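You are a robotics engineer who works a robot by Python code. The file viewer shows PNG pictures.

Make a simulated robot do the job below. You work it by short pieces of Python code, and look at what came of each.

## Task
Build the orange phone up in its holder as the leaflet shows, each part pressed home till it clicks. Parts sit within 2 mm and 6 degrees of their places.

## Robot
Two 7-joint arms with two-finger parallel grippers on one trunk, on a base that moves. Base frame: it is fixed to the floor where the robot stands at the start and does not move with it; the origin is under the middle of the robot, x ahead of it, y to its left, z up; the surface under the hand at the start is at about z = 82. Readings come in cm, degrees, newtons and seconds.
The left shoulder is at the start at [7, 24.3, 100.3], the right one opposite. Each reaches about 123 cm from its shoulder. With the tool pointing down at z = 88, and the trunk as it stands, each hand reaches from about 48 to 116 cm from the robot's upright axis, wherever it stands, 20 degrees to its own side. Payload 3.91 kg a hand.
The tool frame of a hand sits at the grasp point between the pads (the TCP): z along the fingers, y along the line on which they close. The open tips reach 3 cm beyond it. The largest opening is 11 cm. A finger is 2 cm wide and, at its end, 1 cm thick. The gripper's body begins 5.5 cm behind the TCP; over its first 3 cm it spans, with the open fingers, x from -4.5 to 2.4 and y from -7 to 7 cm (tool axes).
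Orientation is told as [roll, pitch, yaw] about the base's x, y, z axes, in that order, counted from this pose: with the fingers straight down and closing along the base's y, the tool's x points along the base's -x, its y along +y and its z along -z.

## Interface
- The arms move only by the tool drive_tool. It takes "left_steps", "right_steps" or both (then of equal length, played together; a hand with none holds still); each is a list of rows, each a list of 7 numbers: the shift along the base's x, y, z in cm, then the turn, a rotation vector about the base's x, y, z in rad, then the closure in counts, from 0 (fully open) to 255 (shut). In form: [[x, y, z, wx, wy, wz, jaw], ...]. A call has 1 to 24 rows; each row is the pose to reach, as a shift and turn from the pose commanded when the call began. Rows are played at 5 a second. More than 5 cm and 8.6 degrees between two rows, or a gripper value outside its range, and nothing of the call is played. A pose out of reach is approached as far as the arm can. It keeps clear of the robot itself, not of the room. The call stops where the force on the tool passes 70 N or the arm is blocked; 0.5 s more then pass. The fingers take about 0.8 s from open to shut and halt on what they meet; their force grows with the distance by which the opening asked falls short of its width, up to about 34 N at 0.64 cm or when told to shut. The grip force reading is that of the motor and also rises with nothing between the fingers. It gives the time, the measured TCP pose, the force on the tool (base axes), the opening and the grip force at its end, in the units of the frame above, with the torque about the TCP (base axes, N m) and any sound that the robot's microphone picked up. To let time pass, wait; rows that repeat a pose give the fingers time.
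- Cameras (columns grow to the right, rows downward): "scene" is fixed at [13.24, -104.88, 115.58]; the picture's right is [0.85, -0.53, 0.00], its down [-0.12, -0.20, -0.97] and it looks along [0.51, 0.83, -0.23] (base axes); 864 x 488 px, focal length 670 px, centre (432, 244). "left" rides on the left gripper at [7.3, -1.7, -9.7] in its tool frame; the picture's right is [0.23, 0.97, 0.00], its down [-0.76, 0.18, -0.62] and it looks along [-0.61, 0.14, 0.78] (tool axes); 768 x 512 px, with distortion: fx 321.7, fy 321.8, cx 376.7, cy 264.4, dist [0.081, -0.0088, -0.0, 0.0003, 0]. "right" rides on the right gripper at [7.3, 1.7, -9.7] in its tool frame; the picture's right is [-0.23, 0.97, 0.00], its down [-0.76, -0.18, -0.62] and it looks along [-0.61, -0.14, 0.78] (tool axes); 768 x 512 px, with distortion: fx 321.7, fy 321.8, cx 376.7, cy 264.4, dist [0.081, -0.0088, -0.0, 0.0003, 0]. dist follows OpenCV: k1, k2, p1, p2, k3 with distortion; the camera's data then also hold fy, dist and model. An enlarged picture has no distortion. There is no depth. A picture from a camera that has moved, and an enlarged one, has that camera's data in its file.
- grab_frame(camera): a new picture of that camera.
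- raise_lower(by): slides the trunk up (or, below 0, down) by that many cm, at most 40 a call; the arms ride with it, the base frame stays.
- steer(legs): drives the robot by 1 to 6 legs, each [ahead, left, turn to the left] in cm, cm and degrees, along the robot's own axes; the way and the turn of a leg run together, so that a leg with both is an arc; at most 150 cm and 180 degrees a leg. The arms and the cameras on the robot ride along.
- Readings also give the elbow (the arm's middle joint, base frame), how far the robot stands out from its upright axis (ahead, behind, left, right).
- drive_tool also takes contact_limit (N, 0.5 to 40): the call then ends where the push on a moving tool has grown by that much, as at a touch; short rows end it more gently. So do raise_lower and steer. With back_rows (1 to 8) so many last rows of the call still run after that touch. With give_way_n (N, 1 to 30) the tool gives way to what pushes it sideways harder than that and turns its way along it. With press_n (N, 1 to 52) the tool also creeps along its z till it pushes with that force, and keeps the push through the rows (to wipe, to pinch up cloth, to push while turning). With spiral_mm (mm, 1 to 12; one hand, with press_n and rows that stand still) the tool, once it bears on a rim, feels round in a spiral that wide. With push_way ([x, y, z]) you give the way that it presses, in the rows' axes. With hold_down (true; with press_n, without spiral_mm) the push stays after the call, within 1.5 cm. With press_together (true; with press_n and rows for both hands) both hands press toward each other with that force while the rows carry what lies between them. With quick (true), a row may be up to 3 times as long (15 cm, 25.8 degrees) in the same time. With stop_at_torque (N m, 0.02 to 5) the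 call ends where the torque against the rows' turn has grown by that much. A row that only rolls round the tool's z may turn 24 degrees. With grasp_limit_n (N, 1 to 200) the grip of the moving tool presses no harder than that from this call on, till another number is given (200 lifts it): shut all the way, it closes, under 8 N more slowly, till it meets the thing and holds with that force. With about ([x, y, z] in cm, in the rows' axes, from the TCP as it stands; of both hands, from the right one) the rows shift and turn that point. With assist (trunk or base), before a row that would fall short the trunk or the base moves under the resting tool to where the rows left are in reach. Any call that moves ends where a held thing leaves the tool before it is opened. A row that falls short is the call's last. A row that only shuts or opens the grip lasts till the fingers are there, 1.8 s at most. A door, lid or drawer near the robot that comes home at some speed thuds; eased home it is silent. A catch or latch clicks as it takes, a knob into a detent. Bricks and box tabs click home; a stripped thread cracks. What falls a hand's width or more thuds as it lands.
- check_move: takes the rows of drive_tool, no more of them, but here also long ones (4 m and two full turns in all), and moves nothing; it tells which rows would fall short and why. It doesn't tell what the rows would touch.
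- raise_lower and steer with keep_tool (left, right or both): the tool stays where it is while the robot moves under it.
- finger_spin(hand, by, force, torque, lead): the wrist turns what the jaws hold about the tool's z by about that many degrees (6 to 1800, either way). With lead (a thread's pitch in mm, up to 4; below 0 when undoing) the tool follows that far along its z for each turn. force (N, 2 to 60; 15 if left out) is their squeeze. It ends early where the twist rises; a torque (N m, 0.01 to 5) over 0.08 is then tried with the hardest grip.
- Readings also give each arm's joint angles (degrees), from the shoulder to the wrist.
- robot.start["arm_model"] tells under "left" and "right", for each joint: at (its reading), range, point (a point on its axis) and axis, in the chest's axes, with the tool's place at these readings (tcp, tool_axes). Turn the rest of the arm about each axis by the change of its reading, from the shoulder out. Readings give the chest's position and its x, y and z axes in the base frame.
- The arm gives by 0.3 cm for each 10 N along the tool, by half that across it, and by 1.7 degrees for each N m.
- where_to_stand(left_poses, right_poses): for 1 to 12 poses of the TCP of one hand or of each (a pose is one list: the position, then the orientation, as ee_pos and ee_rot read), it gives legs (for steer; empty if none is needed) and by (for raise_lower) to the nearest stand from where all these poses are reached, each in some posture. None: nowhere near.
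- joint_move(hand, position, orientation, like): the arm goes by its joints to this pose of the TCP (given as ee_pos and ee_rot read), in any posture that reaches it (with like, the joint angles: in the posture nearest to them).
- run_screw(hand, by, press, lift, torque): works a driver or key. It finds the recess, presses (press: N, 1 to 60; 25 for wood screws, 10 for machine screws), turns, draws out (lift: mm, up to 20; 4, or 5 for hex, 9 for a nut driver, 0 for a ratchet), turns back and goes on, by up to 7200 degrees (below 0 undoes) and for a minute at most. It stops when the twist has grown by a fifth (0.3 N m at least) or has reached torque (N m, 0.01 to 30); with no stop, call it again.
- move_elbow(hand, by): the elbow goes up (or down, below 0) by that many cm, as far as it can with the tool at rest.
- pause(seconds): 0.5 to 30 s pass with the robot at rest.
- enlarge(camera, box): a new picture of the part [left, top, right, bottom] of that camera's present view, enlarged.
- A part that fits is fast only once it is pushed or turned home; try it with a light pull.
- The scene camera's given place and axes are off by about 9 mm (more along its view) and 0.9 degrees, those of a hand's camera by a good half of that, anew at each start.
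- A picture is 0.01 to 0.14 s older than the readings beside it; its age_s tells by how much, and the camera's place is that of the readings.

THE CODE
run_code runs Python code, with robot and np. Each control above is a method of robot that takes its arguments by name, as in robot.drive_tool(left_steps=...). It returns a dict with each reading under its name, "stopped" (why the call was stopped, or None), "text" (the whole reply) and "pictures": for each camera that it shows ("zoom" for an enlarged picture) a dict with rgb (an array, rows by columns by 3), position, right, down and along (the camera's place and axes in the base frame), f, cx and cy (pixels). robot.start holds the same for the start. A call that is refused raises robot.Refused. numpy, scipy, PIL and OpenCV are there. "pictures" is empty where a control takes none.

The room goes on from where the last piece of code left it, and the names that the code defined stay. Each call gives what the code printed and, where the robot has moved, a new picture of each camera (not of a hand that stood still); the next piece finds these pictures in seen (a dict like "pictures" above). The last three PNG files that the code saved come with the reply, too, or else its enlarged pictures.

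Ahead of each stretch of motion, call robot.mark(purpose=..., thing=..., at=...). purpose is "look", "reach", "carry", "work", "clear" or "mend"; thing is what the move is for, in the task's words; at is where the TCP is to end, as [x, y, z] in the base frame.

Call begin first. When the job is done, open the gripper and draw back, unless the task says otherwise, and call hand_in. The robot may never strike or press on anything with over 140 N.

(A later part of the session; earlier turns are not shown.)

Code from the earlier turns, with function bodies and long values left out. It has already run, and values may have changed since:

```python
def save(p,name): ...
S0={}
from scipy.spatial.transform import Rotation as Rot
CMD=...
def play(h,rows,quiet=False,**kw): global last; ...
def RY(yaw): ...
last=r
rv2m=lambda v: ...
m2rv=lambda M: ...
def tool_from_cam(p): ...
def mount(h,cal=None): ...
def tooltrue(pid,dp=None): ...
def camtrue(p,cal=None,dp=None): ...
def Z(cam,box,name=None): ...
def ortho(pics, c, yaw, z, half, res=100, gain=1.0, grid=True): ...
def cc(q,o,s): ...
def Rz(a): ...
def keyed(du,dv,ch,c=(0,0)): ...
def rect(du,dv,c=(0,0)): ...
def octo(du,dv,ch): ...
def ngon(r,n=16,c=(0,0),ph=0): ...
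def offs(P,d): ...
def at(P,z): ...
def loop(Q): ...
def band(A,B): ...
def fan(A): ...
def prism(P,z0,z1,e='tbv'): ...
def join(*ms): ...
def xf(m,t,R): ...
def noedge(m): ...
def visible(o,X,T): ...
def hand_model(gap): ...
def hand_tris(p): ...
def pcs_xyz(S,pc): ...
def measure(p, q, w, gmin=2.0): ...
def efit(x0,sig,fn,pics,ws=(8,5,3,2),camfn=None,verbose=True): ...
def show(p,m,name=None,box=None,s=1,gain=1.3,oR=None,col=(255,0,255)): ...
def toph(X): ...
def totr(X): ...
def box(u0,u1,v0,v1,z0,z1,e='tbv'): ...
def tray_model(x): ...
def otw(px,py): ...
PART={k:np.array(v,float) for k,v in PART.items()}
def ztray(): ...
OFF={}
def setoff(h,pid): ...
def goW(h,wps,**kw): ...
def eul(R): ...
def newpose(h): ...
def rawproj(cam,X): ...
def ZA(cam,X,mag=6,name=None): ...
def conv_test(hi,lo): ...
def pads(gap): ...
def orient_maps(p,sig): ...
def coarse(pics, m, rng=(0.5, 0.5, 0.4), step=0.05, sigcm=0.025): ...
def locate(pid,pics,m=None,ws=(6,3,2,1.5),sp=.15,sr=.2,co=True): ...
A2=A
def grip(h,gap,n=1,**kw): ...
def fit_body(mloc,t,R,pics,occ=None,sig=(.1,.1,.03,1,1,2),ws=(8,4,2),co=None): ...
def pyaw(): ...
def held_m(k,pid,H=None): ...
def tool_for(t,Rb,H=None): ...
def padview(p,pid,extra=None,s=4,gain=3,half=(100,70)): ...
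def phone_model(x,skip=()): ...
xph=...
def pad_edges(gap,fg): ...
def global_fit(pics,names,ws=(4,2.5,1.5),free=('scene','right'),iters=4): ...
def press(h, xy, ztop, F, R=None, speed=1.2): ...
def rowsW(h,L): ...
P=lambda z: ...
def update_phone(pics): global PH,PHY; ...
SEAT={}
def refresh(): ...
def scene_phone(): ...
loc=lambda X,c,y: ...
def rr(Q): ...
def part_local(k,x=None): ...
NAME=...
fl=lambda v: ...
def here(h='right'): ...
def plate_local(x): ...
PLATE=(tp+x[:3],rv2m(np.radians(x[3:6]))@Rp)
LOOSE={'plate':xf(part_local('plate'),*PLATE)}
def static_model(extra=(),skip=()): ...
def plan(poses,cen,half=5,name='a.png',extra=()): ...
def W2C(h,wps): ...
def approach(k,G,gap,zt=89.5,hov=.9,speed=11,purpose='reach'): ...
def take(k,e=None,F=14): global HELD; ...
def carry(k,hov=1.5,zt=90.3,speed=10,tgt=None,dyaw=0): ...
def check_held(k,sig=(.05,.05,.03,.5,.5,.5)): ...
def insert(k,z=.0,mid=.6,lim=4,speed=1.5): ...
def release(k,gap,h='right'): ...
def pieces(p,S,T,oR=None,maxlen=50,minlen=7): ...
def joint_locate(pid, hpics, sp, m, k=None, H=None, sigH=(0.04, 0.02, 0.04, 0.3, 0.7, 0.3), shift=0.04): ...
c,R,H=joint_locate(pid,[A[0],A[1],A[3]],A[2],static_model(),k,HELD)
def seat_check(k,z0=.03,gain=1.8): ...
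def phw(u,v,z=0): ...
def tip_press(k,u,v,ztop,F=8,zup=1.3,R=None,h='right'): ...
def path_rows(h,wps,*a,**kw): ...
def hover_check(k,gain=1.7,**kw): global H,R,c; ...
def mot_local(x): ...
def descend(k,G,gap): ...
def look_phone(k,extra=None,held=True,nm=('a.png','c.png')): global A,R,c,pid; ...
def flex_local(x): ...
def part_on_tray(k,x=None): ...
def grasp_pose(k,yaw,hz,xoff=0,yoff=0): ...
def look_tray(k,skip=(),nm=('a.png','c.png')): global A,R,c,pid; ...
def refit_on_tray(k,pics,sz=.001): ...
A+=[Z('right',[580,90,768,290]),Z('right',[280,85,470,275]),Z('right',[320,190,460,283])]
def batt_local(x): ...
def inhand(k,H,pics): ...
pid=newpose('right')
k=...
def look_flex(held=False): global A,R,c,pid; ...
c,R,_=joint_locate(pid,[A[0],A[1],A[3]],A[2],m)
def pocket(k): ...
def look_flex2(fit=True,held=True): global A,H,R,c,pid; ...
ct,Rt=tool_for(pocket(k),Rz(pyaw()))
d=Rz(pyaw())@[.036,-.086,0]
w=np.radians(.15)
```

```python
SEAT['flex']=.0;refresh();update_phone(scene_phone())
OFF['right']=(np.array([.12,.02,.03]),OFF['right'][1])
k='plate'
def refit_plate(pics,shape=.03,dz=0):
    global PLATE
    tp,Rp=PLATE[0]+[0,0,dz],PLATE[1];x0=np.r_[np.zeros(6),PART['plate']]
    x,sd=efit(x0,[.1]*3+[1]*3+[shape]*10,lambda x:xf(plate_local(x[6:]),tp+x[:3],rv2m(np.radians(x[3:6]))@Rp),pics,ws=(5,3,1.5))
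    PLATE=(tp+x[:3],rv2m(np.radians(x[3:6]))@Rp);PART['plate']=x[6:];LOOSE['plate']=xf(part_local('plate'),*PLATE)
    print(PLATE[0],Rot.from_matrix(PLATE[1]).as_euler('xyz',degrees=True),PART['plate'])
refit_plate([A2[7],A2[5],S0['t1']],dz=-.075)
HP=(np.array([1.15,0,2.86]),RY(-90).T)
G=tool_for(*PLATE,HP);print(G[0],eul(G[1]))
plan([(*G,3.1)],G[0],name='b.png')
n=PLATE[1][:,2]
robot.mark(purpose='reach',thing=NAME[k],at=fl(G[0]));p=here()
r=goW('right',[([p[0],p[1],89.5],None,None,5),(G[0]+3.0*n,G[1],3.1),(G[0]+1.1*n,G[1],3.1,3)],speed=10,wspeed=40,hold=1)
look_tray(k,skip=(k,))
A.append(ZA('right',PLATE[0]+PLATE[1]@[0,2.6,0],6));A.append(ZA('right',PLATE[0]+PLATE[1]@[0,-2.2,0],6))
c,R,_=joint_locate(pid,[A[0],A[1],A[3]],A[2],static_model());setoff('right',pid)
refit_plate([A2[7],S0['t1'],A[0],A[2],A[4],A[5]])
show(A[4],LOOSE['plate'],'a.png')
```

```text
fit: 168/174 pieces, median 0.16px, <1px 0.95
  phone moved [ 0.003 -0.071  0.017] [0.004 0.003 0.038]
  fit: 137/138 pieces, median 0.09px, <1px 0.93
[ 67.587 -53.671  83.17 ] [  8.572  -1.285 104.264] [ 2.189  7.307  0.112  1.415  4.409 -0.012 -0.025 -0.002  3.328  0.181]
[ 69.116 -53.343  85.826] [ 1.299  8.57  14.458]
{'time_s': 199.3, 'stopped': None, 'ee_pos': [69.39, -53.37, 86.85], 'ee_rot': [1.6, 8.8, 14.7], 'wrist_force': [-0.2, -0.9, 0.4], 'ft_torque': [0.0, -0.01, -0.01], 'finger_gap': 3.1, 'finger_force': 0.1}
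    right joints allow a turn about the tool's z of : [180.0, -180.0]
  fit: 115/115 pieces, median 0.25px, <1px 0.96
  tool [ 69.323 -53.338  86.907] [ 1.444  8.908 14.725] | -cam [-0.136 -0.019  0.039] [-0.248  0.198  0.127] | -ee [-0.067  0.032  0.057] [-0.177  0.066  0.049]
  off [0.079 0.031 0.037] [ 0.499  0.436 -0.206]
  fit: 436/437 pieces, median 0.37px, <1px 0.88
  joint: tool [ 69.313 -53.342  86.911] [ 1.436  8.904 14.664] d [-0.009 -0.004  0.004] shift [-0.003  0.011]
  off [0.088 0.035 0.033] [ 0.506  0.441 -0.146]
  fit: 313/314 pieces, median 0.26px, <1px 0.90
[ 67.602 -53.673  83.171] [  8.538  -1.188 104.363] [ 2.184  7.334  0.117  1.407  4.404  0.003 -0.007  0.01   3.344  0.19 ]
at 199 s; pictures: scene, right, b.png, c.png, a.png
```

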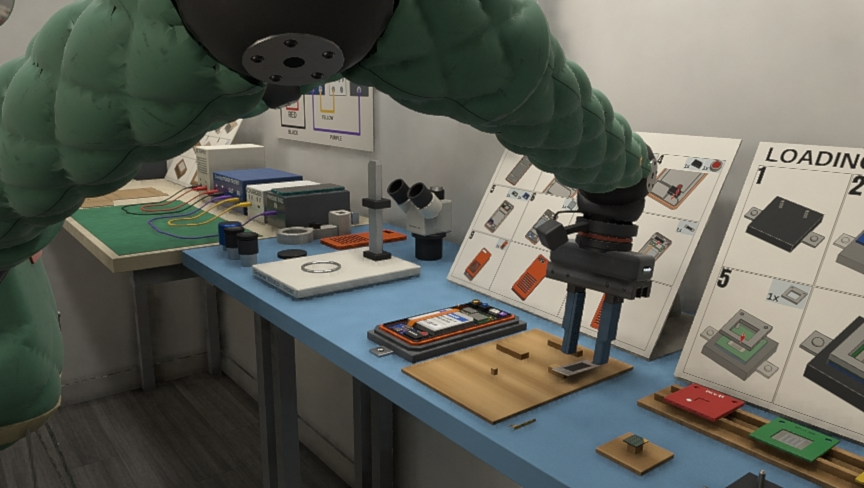

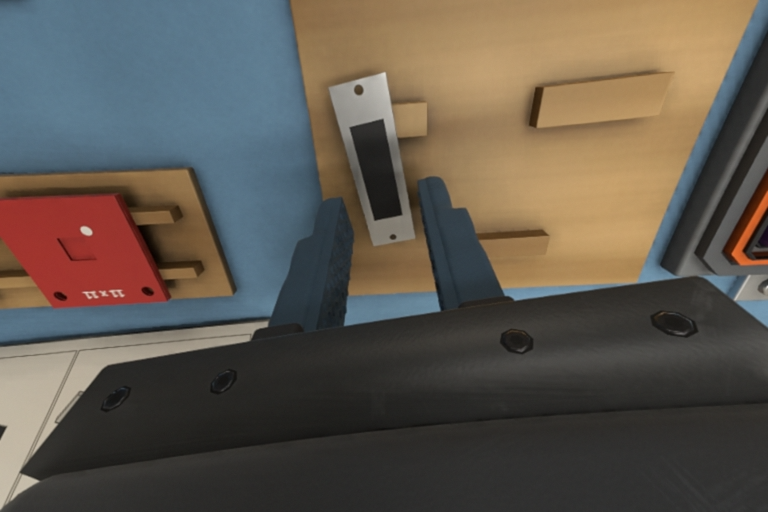

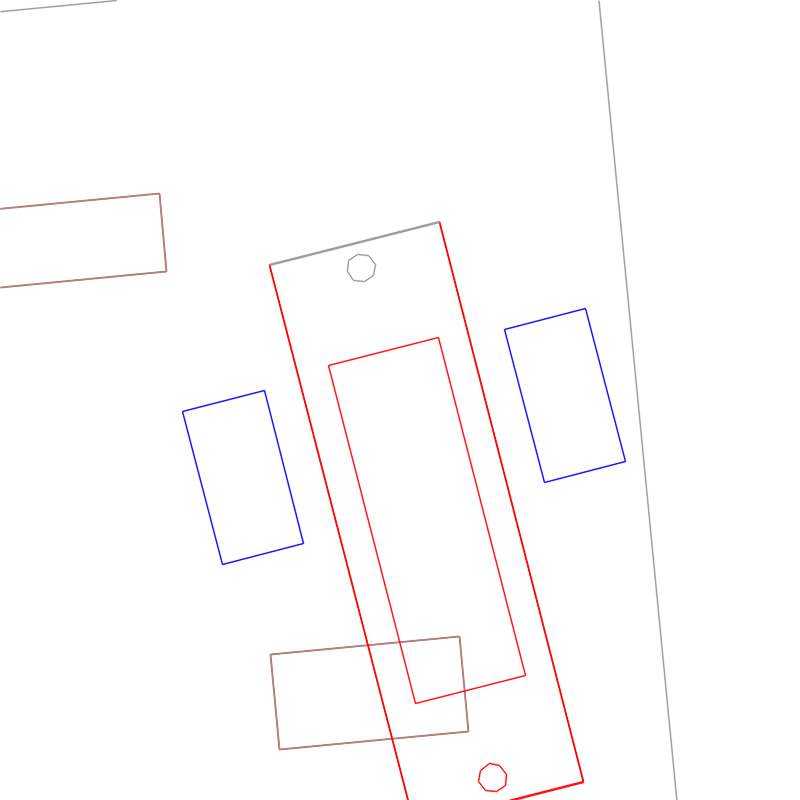

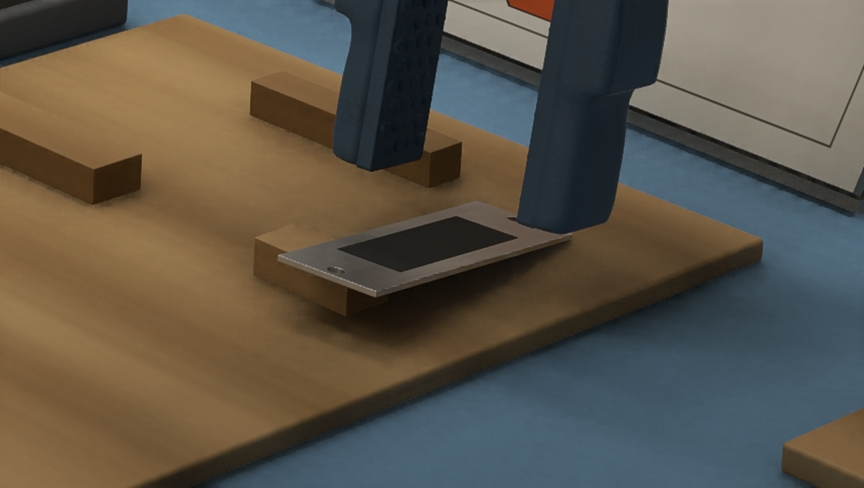

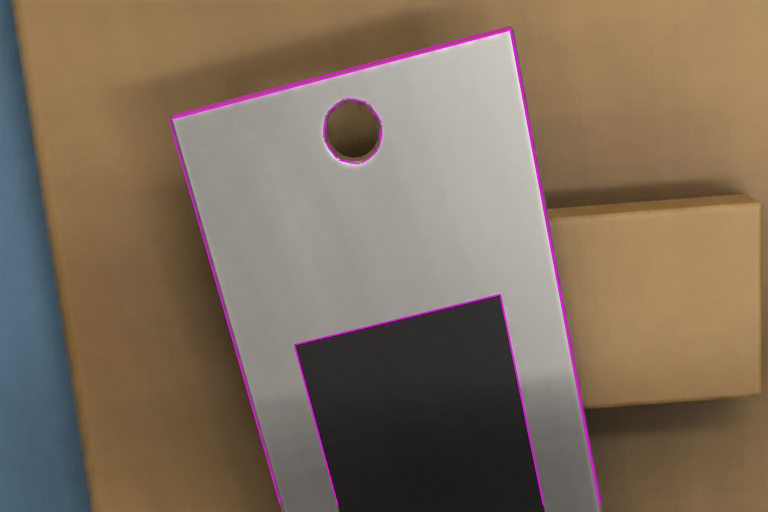

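```python
G=tool_for(*PLATE,HP)
def look_plate():
    global c,R,pid,A
    pid=newpose('right')
    A=[ZA('right',PLATE[0]+PLATE[1]@[0,2.4,0],5),Z('right',[420,0,768,280]),ZA('scene',PLATE[0],6),ZA('right',PLATE[0]+PLATE[1]@[0,-2.2,0],6)]
    m=static_model();locate(pid,[A[0],A[1],A[3]],m);c,R,_=joint_locate(pid,[A[0],A[1],A[3]],A[2],m);setoff('right',pid)
    print('plate in tool',R.T@(PLATE[0]-c),np.degrees(m2rv(R.T@PLATE[1]@HP[1].T)))
r=goW('right',[(G[0],G[1],None)],speed=2,hold=2,contact_limit=4)
look_plate();e=G[0]-c;print(e)
if np.abs(e).max()<.15:
    j=CMD['right']['jaw'];e=e*.8 if abs(e@PLATE[1][:,2])>.025 else np.zeros(3)
    r=play('right',([[*e,0,0,0,j]]*2 if e.any() else [])+[[*e,0,0,0,255]]*2,grasp_limit_n=12)
    look_plate()
    HELD=inhand(k,(R.T@(PLATE[0]-c),R.T@PLATE[1]),[A[0],A[2],A[3]])
    m=static_model([held_m(k,pid)],skip=(k,));show(A[3],m,'a.png');save(padview(A[2],pid,m,s=3,gain=1.5,half=(200,90)),'c.png')
```

```text
{'time_s': 200.8, 'stopped': None, 'ee_pos': [69.23, -53.37, 85.78], 'ee_rot': [1.3, 8.5, 14.6], 'wrist_force': [0.0, 0.0, 0.3], 'ft_torque': [0.04, -0.02, -0.02], 'finger_gap': 3.1, 'finger_force': 0.1}
    left_mean force : [0.34, 0.11, -0.12]
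    right_mean force : [-0.17, -0.37, 0.24]
    right joints allow a turn about the tool's z of : [180.0, -180.0]
  fit: 242/243 pieces, median 0.26px, <1px 0.89
  tool [ 69.151 -53.372  85.838] [ 1.187  8.545 14.619] | -cam [-0.159 -0.081 -0.023] [-0.121  0.11  -0.028] | -ee [-0.079 -0.002  0.058] [-0.119  0.016  0.036]
  fit: 414/416 pieces, median 0.32px, <1px 0.85
  joint: tool [ 69.15  -53.372  85.838] [ 1.188  8.543 14.623] d [-0.  0.  0.] shift [-0.005  0.013]
  off [0.066 0.069 0.023] [ 0.519  0.438 -0.231]
plate in tool [1.161 0.041 2.873] [-0.025 -0.009  0.081]
[-0.022  0.034 -0.01 ]
{'time_s': 202.5, 'stopped': None, 'ee_pos': [69.16, -53.37, 85.86], 'ee_rot': [1.4, 8.3, 14.7], 'wrist_force': [0.4, 0.3, 0.7], 'ft_torque': [0.0, 0.01, 0.01], 'finger_gap': 2.15, 'finger_force': 10.2}
    left_mean force : [0.05, 0.19, 0.23]
    right_mean force : [0.08, -0.09, 0.13]
    right joints allow a turn about the tool's z of : [180.0, -180.0]
  fit: 208/218 pieces, median 0.25px, <1px 0.81
  tool [ 69.113 -53.325  85.805] [ 1.037  8.212 14.7  ] | -cam [-0.057 -0.005 -0.039] [-0.241 -0.033  0.067] | -ee [-0.047  0.045 -0.055] [-0.326 -0.176  0.053]
  fit: 359/371 pieces, median 0.34px, <1px 0.78
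  joint: tool [ 69.114 -53.326  85.802] [ 1.048  8.205 14.698] d [ 0.    -0.001 -0.002] shift [-0.016 -0.   ]
  off [0.103 0.023 0.059] [ 0.568  0.801 -0.324]
plate in tool [ 1.159 -0.004  2.826] [-0.176  0.329  0.162]
  fit: 132/132 pieces, median 0.21px, <1px 0.84
  body [ 67.6   -53.672  83.172] [  8.644  -0.078 104.544] sd [0.001 0.001 0.003 0.16  0.06  0.031]
   -> [ 1.16  -0.002  2.825]
at 203 s; pictures: scene, right, a.png, c.png
```

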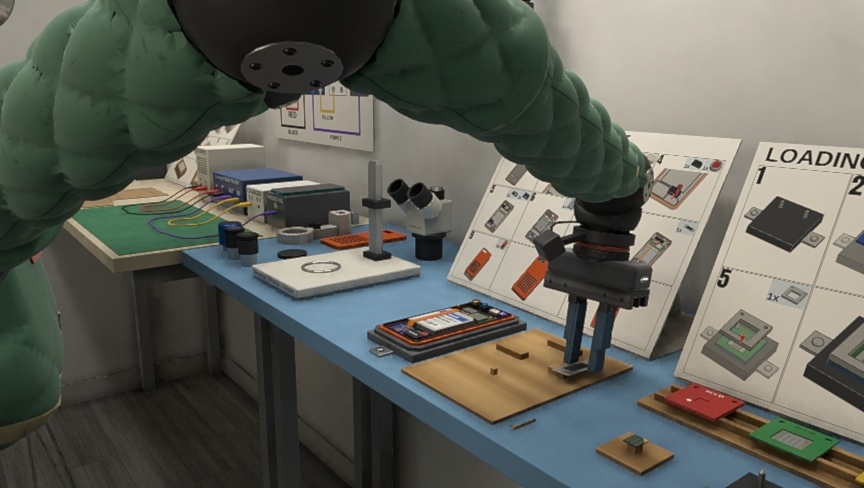

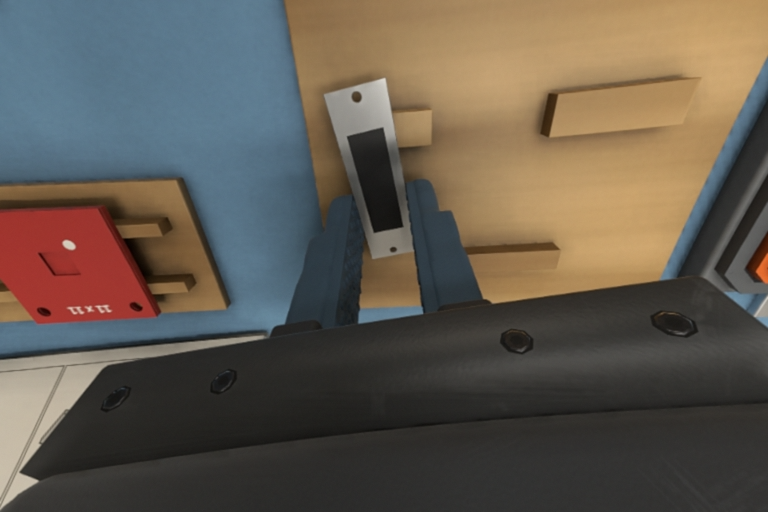

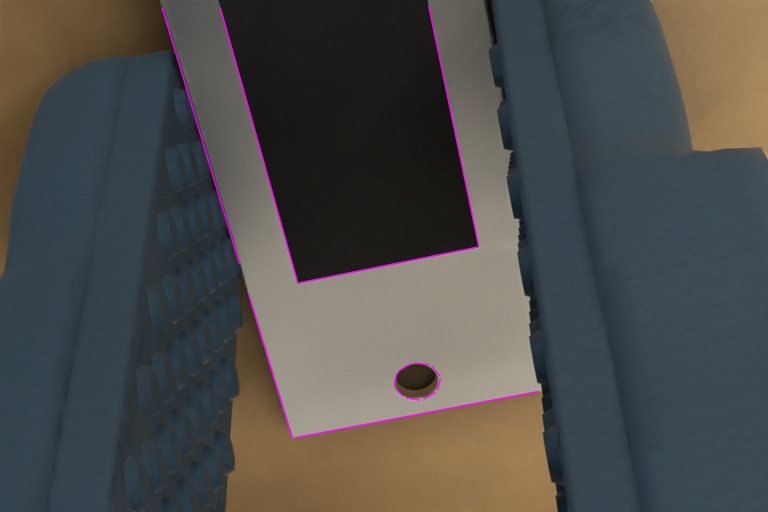

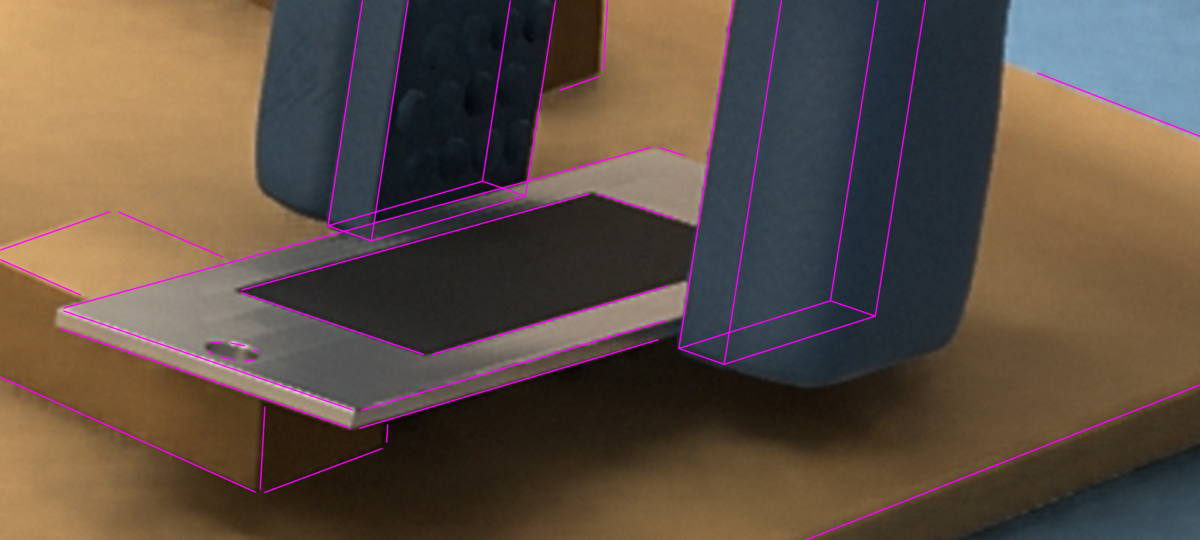

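```python
del LOOSE['plate']
def look_plate2(held=True):
    global pid,A,c,R,H
    pid=newpose('right');pk=pocket('plate')
    A=[ZA('right',phw(4.74,2.6,1),5),ZA('right',phw(0,0,.5),2.2),ZA('scene',pk+[0,0,.5],6),ZA('right',phw(4.74,-2.4,1),6),ZA('right',phw(7.4,2,.5),5)]
    hp=[A[0],A[1],A[3],A[4]]
    if held:
        locate(pid,hp,static_model([noedge(held_m(k,pid))]));c,R,H=joint_locate(pid,hp,A[2],static_model(),k,HELD,sigH=(.05,.03,.05,2,2,.5));setoff('right',pid)
        print('part-pocket',(c+R@H[0]-pk)@Rz(pyaw()),np.degrees(m2rv(Rz(pyaw()).T@R@H[1])));m=static_model([held_m(k,pid,H)])
    else:
        m=static_model([noedge(xf(part_local(k),pk,Rz(pyaw())))]);c,R=locate(pid,hp,m);setoff('right',pid)
        t,Rb=fit_body(part_local(k),pk+[0,0,.05],Rz(pyaw()),hp+[A[2]]*2,occ=static_model(),sig=(.05,.05,.15,3,3,1),ws=(10,6,3,2));print('seat',(t-pk)@Rz(pyaw()));m=static_model([xf(part_local(k),pk,Rz(pyaw()))])
    print('tip',toph(c+R@[0,0,3])-[0,0,xph[61]])
    save(np.vstack([show(A[0],m),show(A[3],m)]),'a.png');save(padview(A[2],pid,m,s=3,gain=1.5,half=(200,110)),'c.png')
carry(k,hov=1.15,zt=90,speed=10);look_plate2()
```

```text
{'time_s': 207.2, 'stopped': None, 'ee_pos': [66.75, -35.57, 88.23], 'ee_rot': [-0.6, 0.2, -84.5], 'wrist_force': [-0.4, 0.1, -0.5], 'ft_torque': [0.02, 0.01, -0.02], 'finger_gap': 2.15, 'finger_force': 10.1}
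    left_mean force : [-0.07, 0.03, -0.3]
    right_mean force : [-0.09, -0.28, 0.0]
    right joints allow a turn about the tool's z of : [50.0, -300.0]
  fit: 702/704 pieces, median 0.37px, <1px 0.82
  tool [ 66.706 -35.635  88.242] [ -0.583   0.132 -84.408] | -cam [-0.067  0.026 -0.009] [0.002 0.002 0.011] | -ee [-0.044 -0.065  0.012] [-0.066 -0.023  0.092]
  fit: 1492/1498 pieces, median 0.32px, <1px 0.85
  joint: tool [ 66.701 -35.635  88.253] [ -0.531   0.151 -84.399] d [-0.005  0.     0.011] shift [0.001 0.013]
  in hand [ 1.161 -0.003  2.81 ] [ 0.044  0.04  -0.098] sd [0.001 0.001 0.003 0.133 0.041 0.018]
  off [0.149 0.161 0.079] [ 0.122 -0.726 -0.248]
part-pocket [-0.131 -0.105  1.156] [0.627 1.523 0.018]
tip [ 4.612 -1.267  1.676]
at 207 s; pictures: scene, right, a.png, c.png
```

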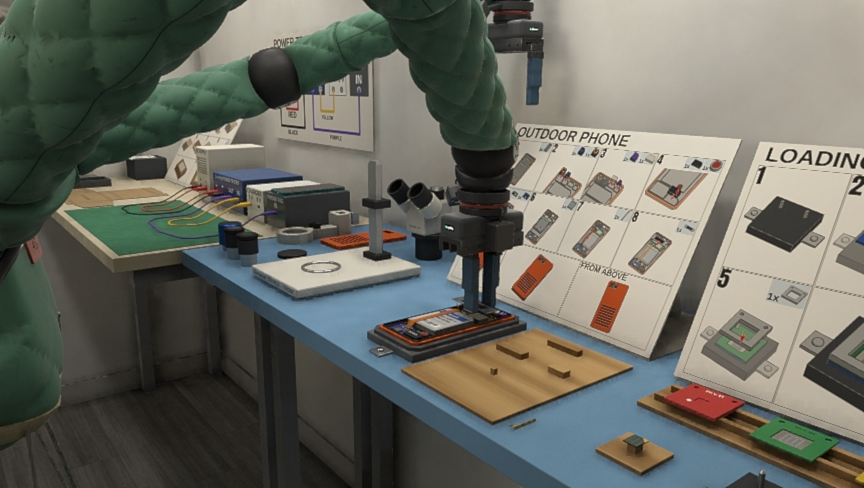

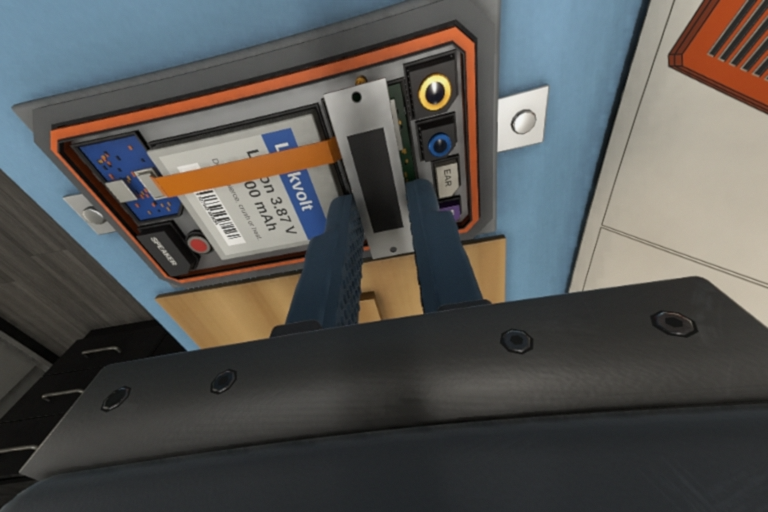

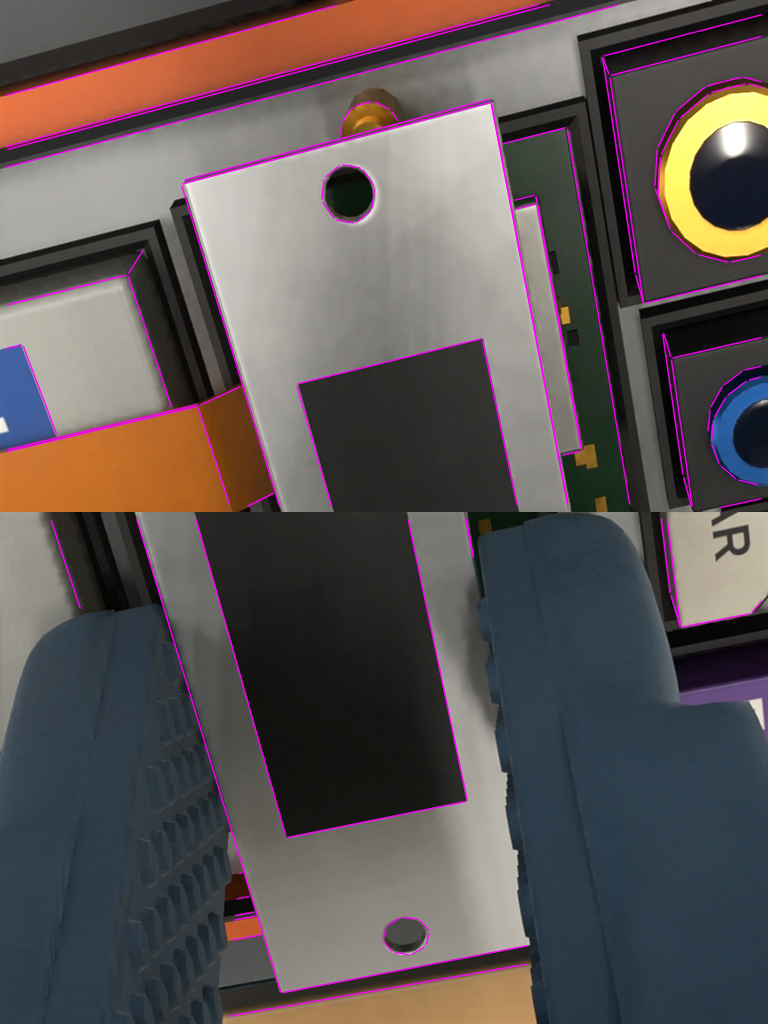

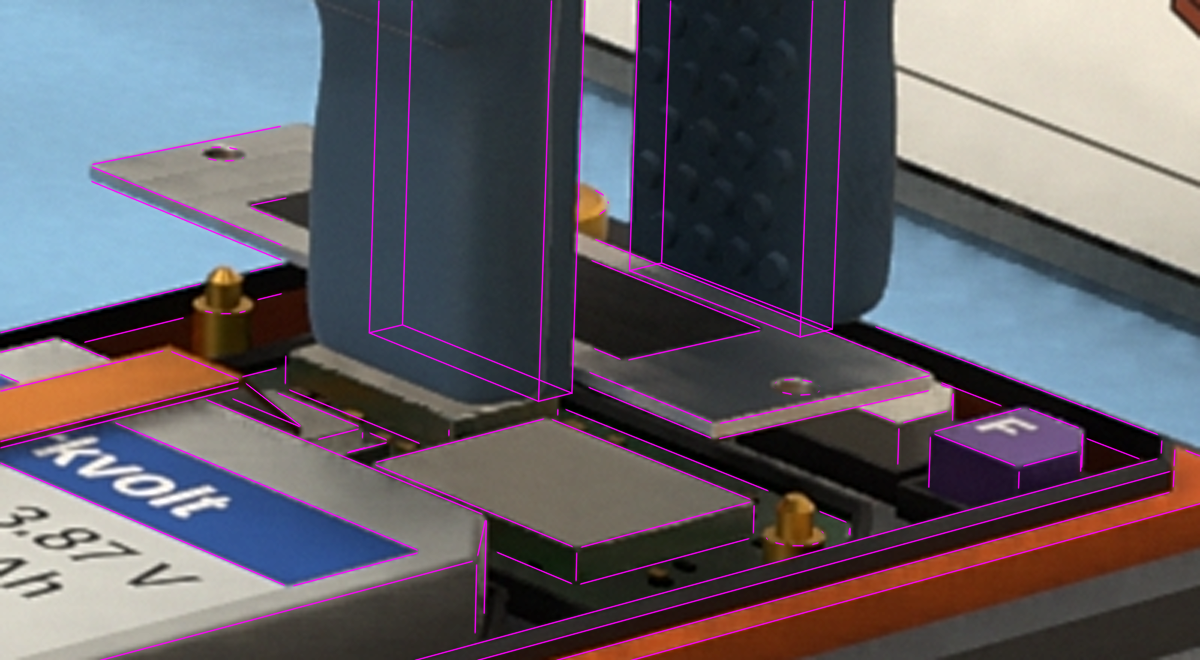

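```python
HELD=H
Rg=Rz(pyaw())@rv2m(np.radians([0,1.4,0]))
ct,Rt=tool_for(pocket(k),Rg);print(ct,eul(Rt))
r=goW('right',[(ct+[0,0,.75],Rt,None,2),(ct+[0,0,.43],Rt,None,1)],hold=2,contact_limit=2)
look_plate2()
```

```text
[ 66.813 -35.488  87.109] [ -0.408  -0.476 -84.41 ]
{'time_s': 208.8, 'stopped': None, 'ee_pos': [67.08, -35.36, 87.5], 'ee_rot': [-0.5, -0.5, -84.5], 'wrist_force': [0.1, -1.0, -1.0], 'ft_torque': [-0.01, -0.01, 0.03], 'finger_gap': 2.15, 'finger_force': 10.1}
    left_mean force : [0.23, 0.2, 0.05]
    right_mean force : [0.13, 0.34, 0.31]
    right joints allow a turn about the tool's z of : [50.0, -300.0]
  fit: 624/632 pieces, median 0.38px, <1px 0.83
  tool [ 66.814 -35.458  87.507] [ -0.546  -0.52  -84.394] | -cam [-0.133 -0.029  0.046] [-0.021 -0.009 -0.116] | -ee [-0.266 -0.098  0.007] [-0.024  0.044  0.106]
  fit: 1414/1423 pieces, median 0.37px, <1px 0.86
  joint: tool [ 66.813 -35.457  87.513] [ -0.525  -0.516 -84.389] d [-0.001  0.001  0.006] shift [-0.     0.014]
  in hand [ 1.16  -0.003  2.81 ] [-0.063  0.026  0.006] sd [0.001 0.001 0.003 0.138 0.041 0.018]
  off [0.149 0.13  0.106] [ 0.174 -0.839 -0.268]
part-pocket [-0.003  0.029  0.402] [-0.015  1.453  0.014]
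tip [ 4.74  -1.136  0.935]
at 209 s; pictures: scene, right, a.png, c.png
```

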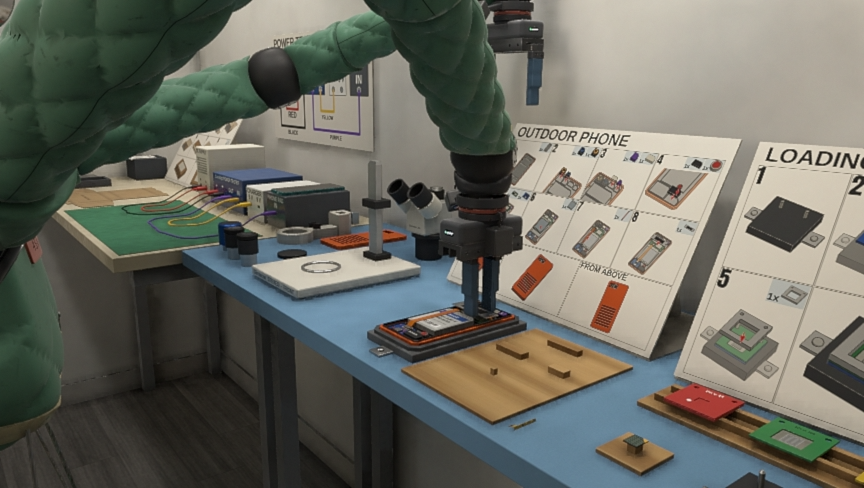

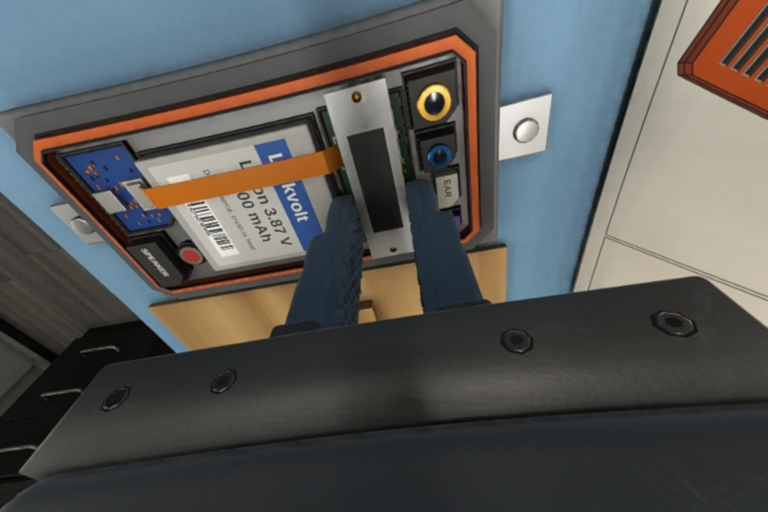

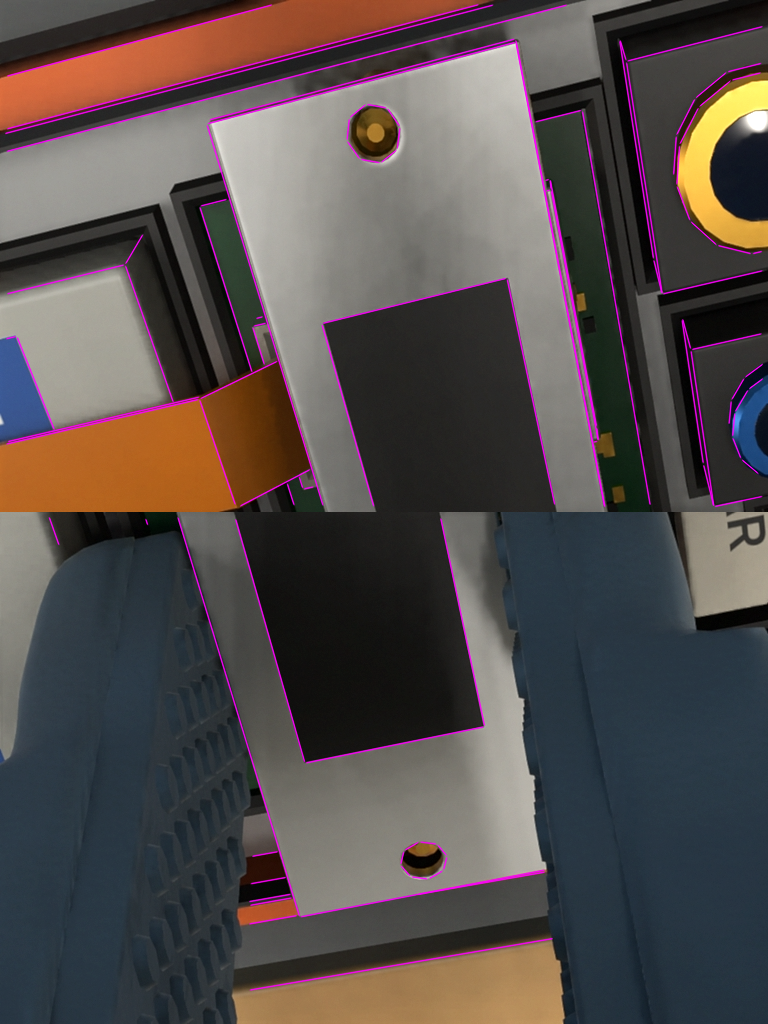

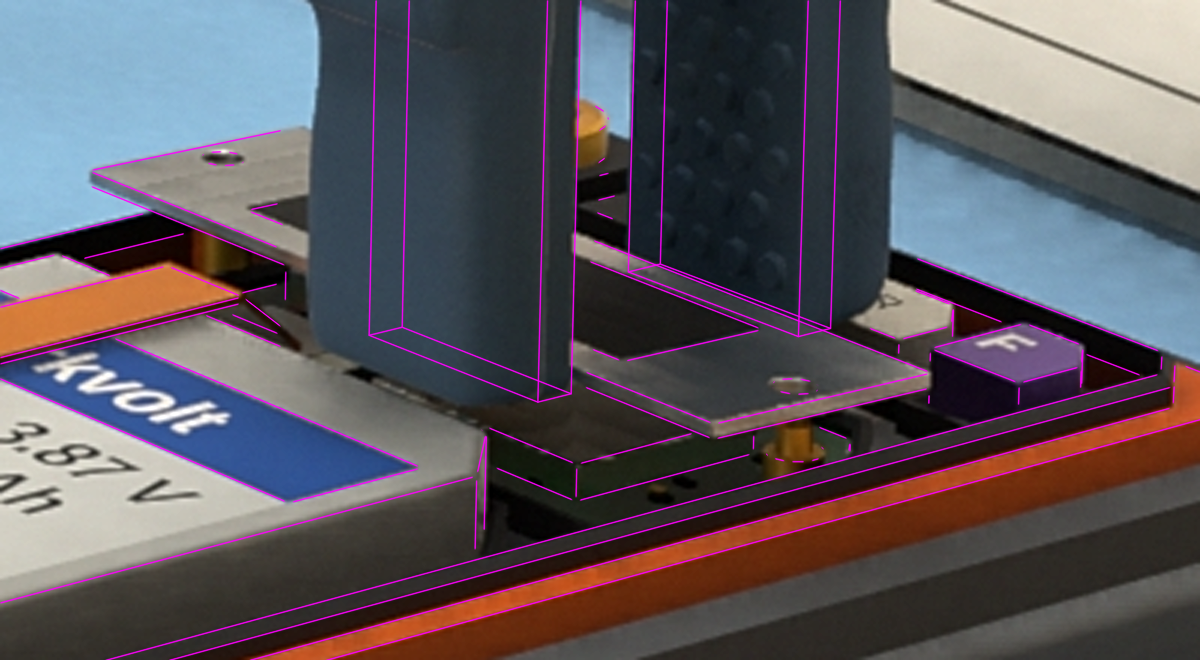

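```python
import inspect
look_plate2(held=True)
print(last['text'])
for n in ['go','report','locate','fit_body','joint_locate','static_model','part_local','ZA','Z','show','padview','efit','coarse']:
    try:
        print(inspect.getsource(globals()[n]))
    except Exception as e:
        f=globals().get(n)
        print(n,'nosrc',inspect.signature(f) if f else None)
```

```text
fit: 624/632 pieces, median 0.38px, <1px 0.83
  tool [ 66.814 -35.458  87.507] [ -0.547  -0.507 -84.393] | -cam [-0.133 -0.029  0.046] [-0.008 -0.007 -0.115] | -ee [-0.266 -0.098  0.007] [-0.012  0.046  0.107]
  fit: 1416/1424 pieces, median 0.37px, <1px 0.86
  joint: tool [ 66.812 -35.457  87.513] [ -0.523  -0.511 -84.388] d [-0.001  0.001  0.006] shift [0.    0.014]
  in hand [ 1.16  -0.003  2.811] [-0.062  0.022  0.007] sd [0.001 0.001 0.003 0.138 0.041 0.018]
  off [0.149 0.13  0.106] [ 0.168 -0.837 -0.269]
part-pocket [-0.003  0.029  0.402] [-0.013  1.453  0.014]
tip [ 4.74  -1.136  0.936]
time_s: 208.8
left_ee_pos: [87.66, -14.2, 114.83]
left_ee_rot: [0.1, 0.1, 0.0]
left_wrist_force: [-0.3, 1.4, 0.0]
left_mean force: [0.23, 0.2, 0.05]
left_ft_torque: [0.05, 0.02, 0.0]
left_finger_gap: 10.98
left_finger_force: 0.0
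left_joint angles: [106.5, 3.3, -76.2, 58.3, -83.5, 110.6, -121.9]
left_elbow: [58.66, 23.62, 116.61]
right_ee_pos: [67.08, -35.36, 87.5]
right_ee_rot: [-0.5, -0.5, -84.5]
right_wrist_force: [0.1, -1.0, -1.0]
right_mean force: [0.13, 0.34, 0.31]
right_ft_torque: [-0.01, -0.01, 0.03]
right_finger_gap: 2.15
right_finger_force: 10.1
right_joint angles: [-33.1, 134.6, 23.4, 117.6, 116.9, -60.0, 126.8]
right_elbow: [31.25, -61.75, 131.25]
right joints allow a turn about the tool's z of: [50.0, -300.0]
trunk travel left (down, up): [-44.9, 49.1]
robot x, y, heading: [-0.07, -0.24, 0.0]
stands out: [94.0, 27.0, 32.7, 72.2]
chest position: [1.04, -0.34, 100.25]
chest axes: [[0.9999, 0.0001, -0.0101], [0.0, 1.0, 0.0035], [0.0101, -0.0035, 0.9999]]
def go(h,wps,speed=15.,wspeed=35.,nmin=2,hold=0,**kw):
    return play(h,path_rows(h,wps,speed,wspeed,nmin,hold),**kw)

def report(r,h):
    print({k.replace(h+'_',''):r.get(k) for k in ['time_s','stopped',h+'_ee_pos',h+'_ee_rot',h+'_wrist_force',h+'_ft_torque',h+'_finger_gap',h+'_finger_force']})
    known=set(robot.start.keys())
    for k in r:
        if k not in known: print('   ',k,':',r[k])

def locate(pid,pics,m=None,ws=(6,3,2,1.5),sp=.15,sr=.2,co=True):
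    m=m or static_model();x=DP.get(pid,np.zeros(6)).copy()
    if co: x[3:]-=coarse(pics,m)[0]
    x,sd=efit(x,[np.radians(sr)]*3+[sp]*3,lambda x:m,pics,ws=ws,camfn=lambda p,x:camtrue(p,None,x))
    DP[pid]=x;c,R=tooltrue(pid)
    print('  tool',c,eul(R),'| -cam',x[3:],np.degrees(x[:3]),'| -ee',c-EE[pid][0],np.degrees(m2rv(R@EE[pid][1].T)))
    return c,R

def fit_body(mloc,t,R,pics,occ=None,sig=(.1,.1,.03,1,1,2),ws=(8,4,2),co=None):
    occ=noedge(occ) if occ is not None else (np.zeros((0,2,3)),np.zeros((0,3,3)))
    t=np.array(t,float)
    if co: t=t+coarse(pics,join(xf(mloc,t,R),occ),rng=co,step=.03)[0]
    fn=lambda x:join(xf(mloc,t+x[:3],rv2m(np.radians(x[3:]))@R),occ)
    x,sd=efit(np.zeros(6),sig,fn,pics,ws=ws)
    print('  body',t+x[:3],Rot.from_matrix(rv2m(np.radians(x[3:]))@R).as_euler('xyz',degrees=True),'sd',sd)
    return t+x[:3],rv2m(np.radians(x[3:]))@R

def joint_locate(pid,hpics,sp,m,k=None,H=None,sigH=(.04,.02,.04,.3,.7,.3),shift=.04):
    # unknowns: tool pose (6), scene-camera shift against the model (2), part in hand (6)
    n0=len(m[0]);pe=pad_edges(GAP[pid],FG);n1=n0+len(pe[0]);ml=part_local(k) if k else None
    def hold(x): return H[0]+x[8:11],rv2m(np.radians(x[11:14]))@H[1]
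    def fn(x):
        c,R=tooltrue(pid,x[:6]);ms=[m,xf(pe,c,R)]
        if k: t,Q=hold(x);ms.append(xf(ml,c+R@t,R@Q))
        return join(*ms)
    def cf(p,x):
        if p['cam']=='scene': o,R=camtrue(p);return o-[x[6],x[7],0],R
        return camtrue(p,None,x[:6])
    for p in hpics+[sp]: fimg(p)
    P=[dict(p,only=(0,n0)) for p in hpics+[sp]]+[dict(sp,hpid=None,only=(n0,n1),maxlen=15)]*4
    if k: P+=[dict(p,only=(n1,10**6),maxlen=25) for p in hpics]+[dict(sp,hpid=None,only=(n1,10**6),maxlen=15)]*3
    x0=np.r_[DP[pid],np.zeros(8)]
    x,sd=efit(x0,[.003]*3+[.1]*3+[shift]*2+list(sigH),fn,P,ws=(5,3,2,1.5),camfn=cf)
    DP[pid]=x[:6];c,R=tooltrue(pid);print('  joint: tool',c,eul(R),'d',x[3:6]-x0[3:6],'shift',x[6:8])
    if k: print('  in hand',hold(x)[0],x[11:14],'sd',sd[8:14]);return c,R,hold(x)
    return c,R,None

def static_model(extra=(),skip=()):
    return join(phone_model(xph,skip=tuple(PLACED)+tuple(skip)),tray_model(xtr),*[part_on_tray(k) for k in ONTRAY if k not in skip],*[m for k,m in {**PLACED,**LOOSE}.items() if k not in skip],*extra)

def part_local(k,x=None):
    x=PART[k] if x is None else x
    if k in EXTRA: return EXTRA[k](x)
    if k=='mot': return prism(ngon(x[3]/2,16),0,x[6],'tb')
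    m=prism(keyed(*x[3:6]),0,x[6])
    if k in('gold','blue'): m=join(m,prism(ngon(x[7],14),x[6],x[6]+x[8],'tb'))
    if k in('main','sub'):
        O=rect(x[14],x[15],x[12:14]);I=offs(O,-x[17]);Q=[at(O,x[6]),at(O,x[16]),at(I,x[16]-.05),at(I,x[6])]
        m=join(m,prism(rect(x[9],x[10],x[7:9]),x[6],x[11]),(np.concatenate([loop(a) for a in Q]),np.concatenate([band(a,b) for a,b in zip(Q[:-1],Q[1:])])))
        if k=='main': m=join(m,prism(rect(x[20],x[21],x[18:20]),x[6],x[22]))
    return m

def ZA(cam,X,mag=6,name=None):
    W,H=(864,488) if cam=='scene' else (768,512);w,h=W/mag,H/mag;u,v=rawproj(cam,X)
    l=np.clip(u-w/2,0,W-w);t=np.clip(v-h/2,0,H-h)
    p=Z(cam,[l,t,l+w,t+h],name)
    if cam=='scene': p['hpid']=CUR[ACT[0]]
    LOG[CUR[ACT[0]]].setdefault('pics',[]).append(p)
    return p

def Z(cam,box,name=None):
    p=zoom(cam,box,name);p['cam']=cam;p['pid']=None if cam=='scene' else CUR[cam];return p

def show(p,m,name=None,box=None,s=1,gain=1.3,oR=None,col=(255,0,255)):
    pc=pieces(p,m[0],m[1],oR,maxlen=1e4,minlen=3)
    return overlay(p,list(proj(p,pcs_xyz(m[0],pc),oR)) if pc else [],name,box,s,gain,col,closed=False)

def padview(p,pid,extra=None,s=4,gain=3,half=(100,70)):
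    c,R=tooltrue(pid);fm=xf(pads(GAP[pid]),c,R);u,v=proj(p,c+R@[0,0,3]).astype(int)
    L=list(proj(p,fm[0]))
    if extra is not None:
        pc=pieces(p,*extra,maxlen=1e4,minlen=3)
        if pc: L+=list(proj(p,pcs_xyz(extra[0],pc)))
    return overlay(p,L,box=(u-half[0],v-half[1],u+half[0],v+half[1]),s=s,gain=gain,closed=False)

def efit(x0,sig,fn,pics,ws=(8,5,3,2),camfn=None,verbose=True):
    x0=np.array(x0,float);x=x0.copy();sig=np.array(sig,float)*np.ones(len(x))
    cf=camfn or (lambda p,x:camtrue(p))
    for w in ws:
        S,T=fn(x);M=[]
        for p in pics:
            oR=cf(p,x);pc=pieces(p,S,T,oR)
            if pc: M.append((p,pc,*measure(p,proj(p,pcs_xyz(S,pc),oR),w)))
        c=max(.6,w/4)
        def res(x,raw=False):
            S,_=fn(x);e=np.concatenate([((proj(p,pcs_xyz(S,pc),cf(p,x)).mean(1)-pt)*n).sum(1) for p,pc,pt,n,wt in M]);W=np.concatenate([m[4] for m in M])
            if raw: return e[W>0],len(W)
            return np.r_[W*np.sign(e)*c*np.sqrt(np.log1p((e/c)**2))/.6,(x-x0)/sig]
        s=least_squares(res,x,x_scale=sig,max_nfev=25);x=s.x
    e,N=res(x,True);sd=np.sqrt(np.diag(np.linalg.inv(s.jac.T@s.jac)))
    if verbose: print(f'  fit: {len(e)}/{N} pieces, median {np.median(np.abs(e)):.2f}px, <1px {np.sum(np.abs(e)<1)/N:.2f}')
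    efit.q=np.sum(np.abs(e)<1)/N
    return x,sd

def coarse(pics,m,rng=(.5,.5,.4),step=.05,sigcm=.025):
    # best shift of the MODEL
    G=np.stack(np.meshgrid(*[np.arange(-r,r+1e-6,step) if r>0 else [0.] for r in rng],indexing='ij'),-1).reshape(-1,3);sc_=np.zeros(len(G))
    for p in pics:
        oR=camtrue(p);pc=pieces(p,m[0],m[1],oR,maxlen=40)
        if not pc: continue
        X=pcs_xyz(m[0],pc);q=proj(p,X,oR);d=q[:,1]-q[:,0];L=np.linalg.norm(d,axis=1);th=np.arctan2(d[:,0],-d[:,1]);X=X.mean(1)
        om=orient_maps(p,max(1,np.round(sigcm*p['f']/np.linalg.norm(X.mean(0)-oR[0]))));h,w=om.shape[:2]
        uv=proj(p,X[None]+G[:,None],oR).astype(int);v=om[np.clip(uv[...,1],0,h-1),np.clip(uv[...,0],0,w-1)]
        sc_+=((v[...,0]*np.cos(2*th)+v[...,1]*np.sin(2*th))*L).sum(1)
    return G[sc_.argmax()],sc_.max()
at 209 s; pictures: a.png, c.png
```

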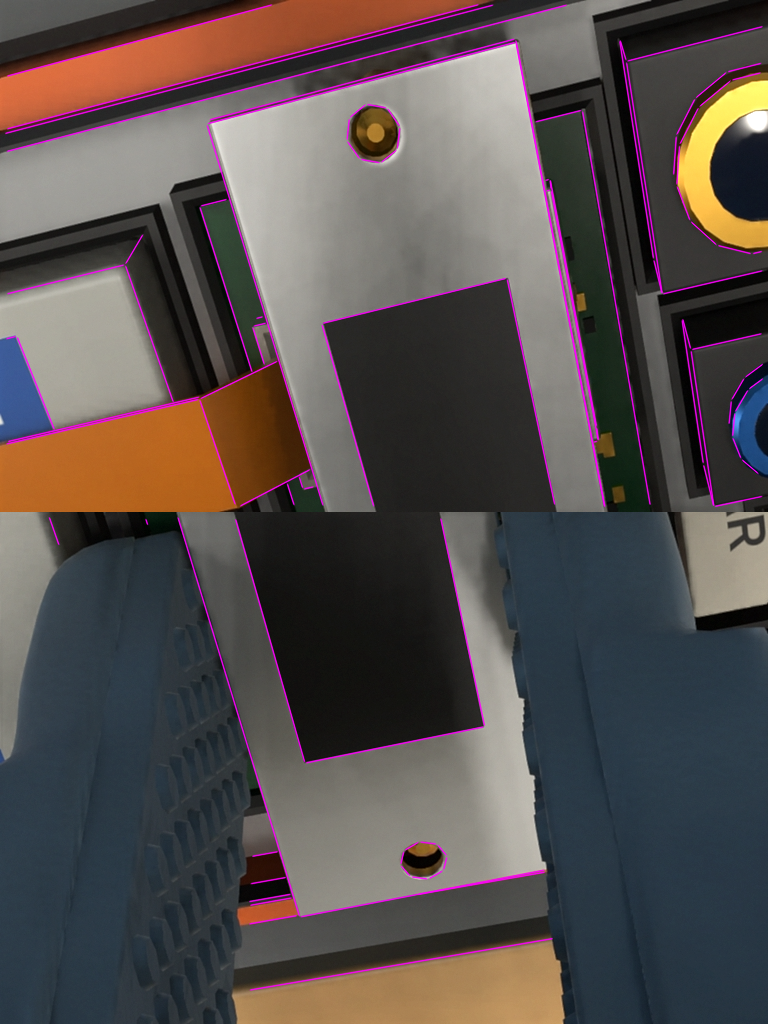

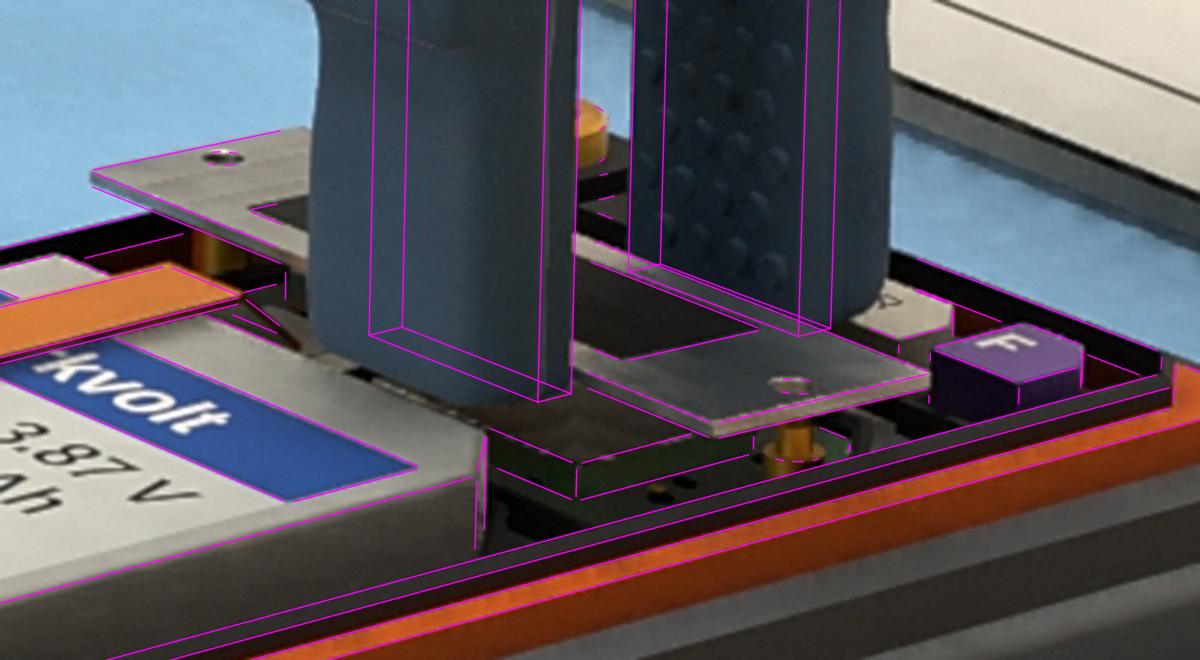

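```python
print(xph[54:62])
p=here();d=Rz(pyaw())@[0.0,-0.025,-0.17]
robot.mark(purpose='work',thing=NAME['plate'],at=fl(p+d))
r=goW('right',[(p+d,None,None,0.6)],hold=2,contact_limit=2.5)
look_plate2(held=True)
print(last.get('right_mean force'))
```

```text
[ 0.646  0.413  4.74   3.338  0.239  0.612  0.029 -0.147]
{'time_s': 210.1, 'stopped': "stopped in row 4 (right hand): the force on the tool changed by as much as was asked; the commanded pose now lies on the row's line, as far along as the tool got", 'ee_pos': [67.09, -35.38, 87.47], 'ee_rot': [-0.6, -0.4, -84.5], 'wrist_force': [-0.3, 0.2, 1.8], 'ft_torque': [0.01, 0.06, 0.02], 'finger_gap': 2.15, 'finger_force': 10.3}
    right joints allow a turn about the tool's z of : [50.0, -300.0]
    stopped in row 4 (right hand) : the force on the tool changed by as much as was asked; the commanded pose now lies on the row's line, as far along as the tool got
  fit: 644/653 pieces, median 0.39px, <1px 0.83
  tool [ 66.826 -35.475  87.479] [ -0.6    -0.466 -84.409] | -cam [-0.138 -0.025  0.044] [-0.023 -0.006 -0.106] | -ee [-0.264 -0.095  0.009] [-0.065 -0.007  0.091]
  fit: 1439/1454 pieces, median 0.36px, <1px 0.86
  joint: tool [ 66.824 -35.474  87.485] [ -0.573  -0.451 -84.404] d [-0.001  0.     0.006] shift [0.    0.012]
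  in hand [ 1.161 -0.003  2.81 ] [-0.046  0.023  0.005] sd [0.001 0.001 0.003 0.136 0.041 0.018]
  off [ 0.266  0.094 -0.015] [ 0.113 -0.893 -0.254]
part-pocket [0.005 0.014 0.376] [0.048 1.52  0.001]
tip [ 4.747 -1.151  0.908]
None
at 210 s; pictures: scene, a.png, c.png
```

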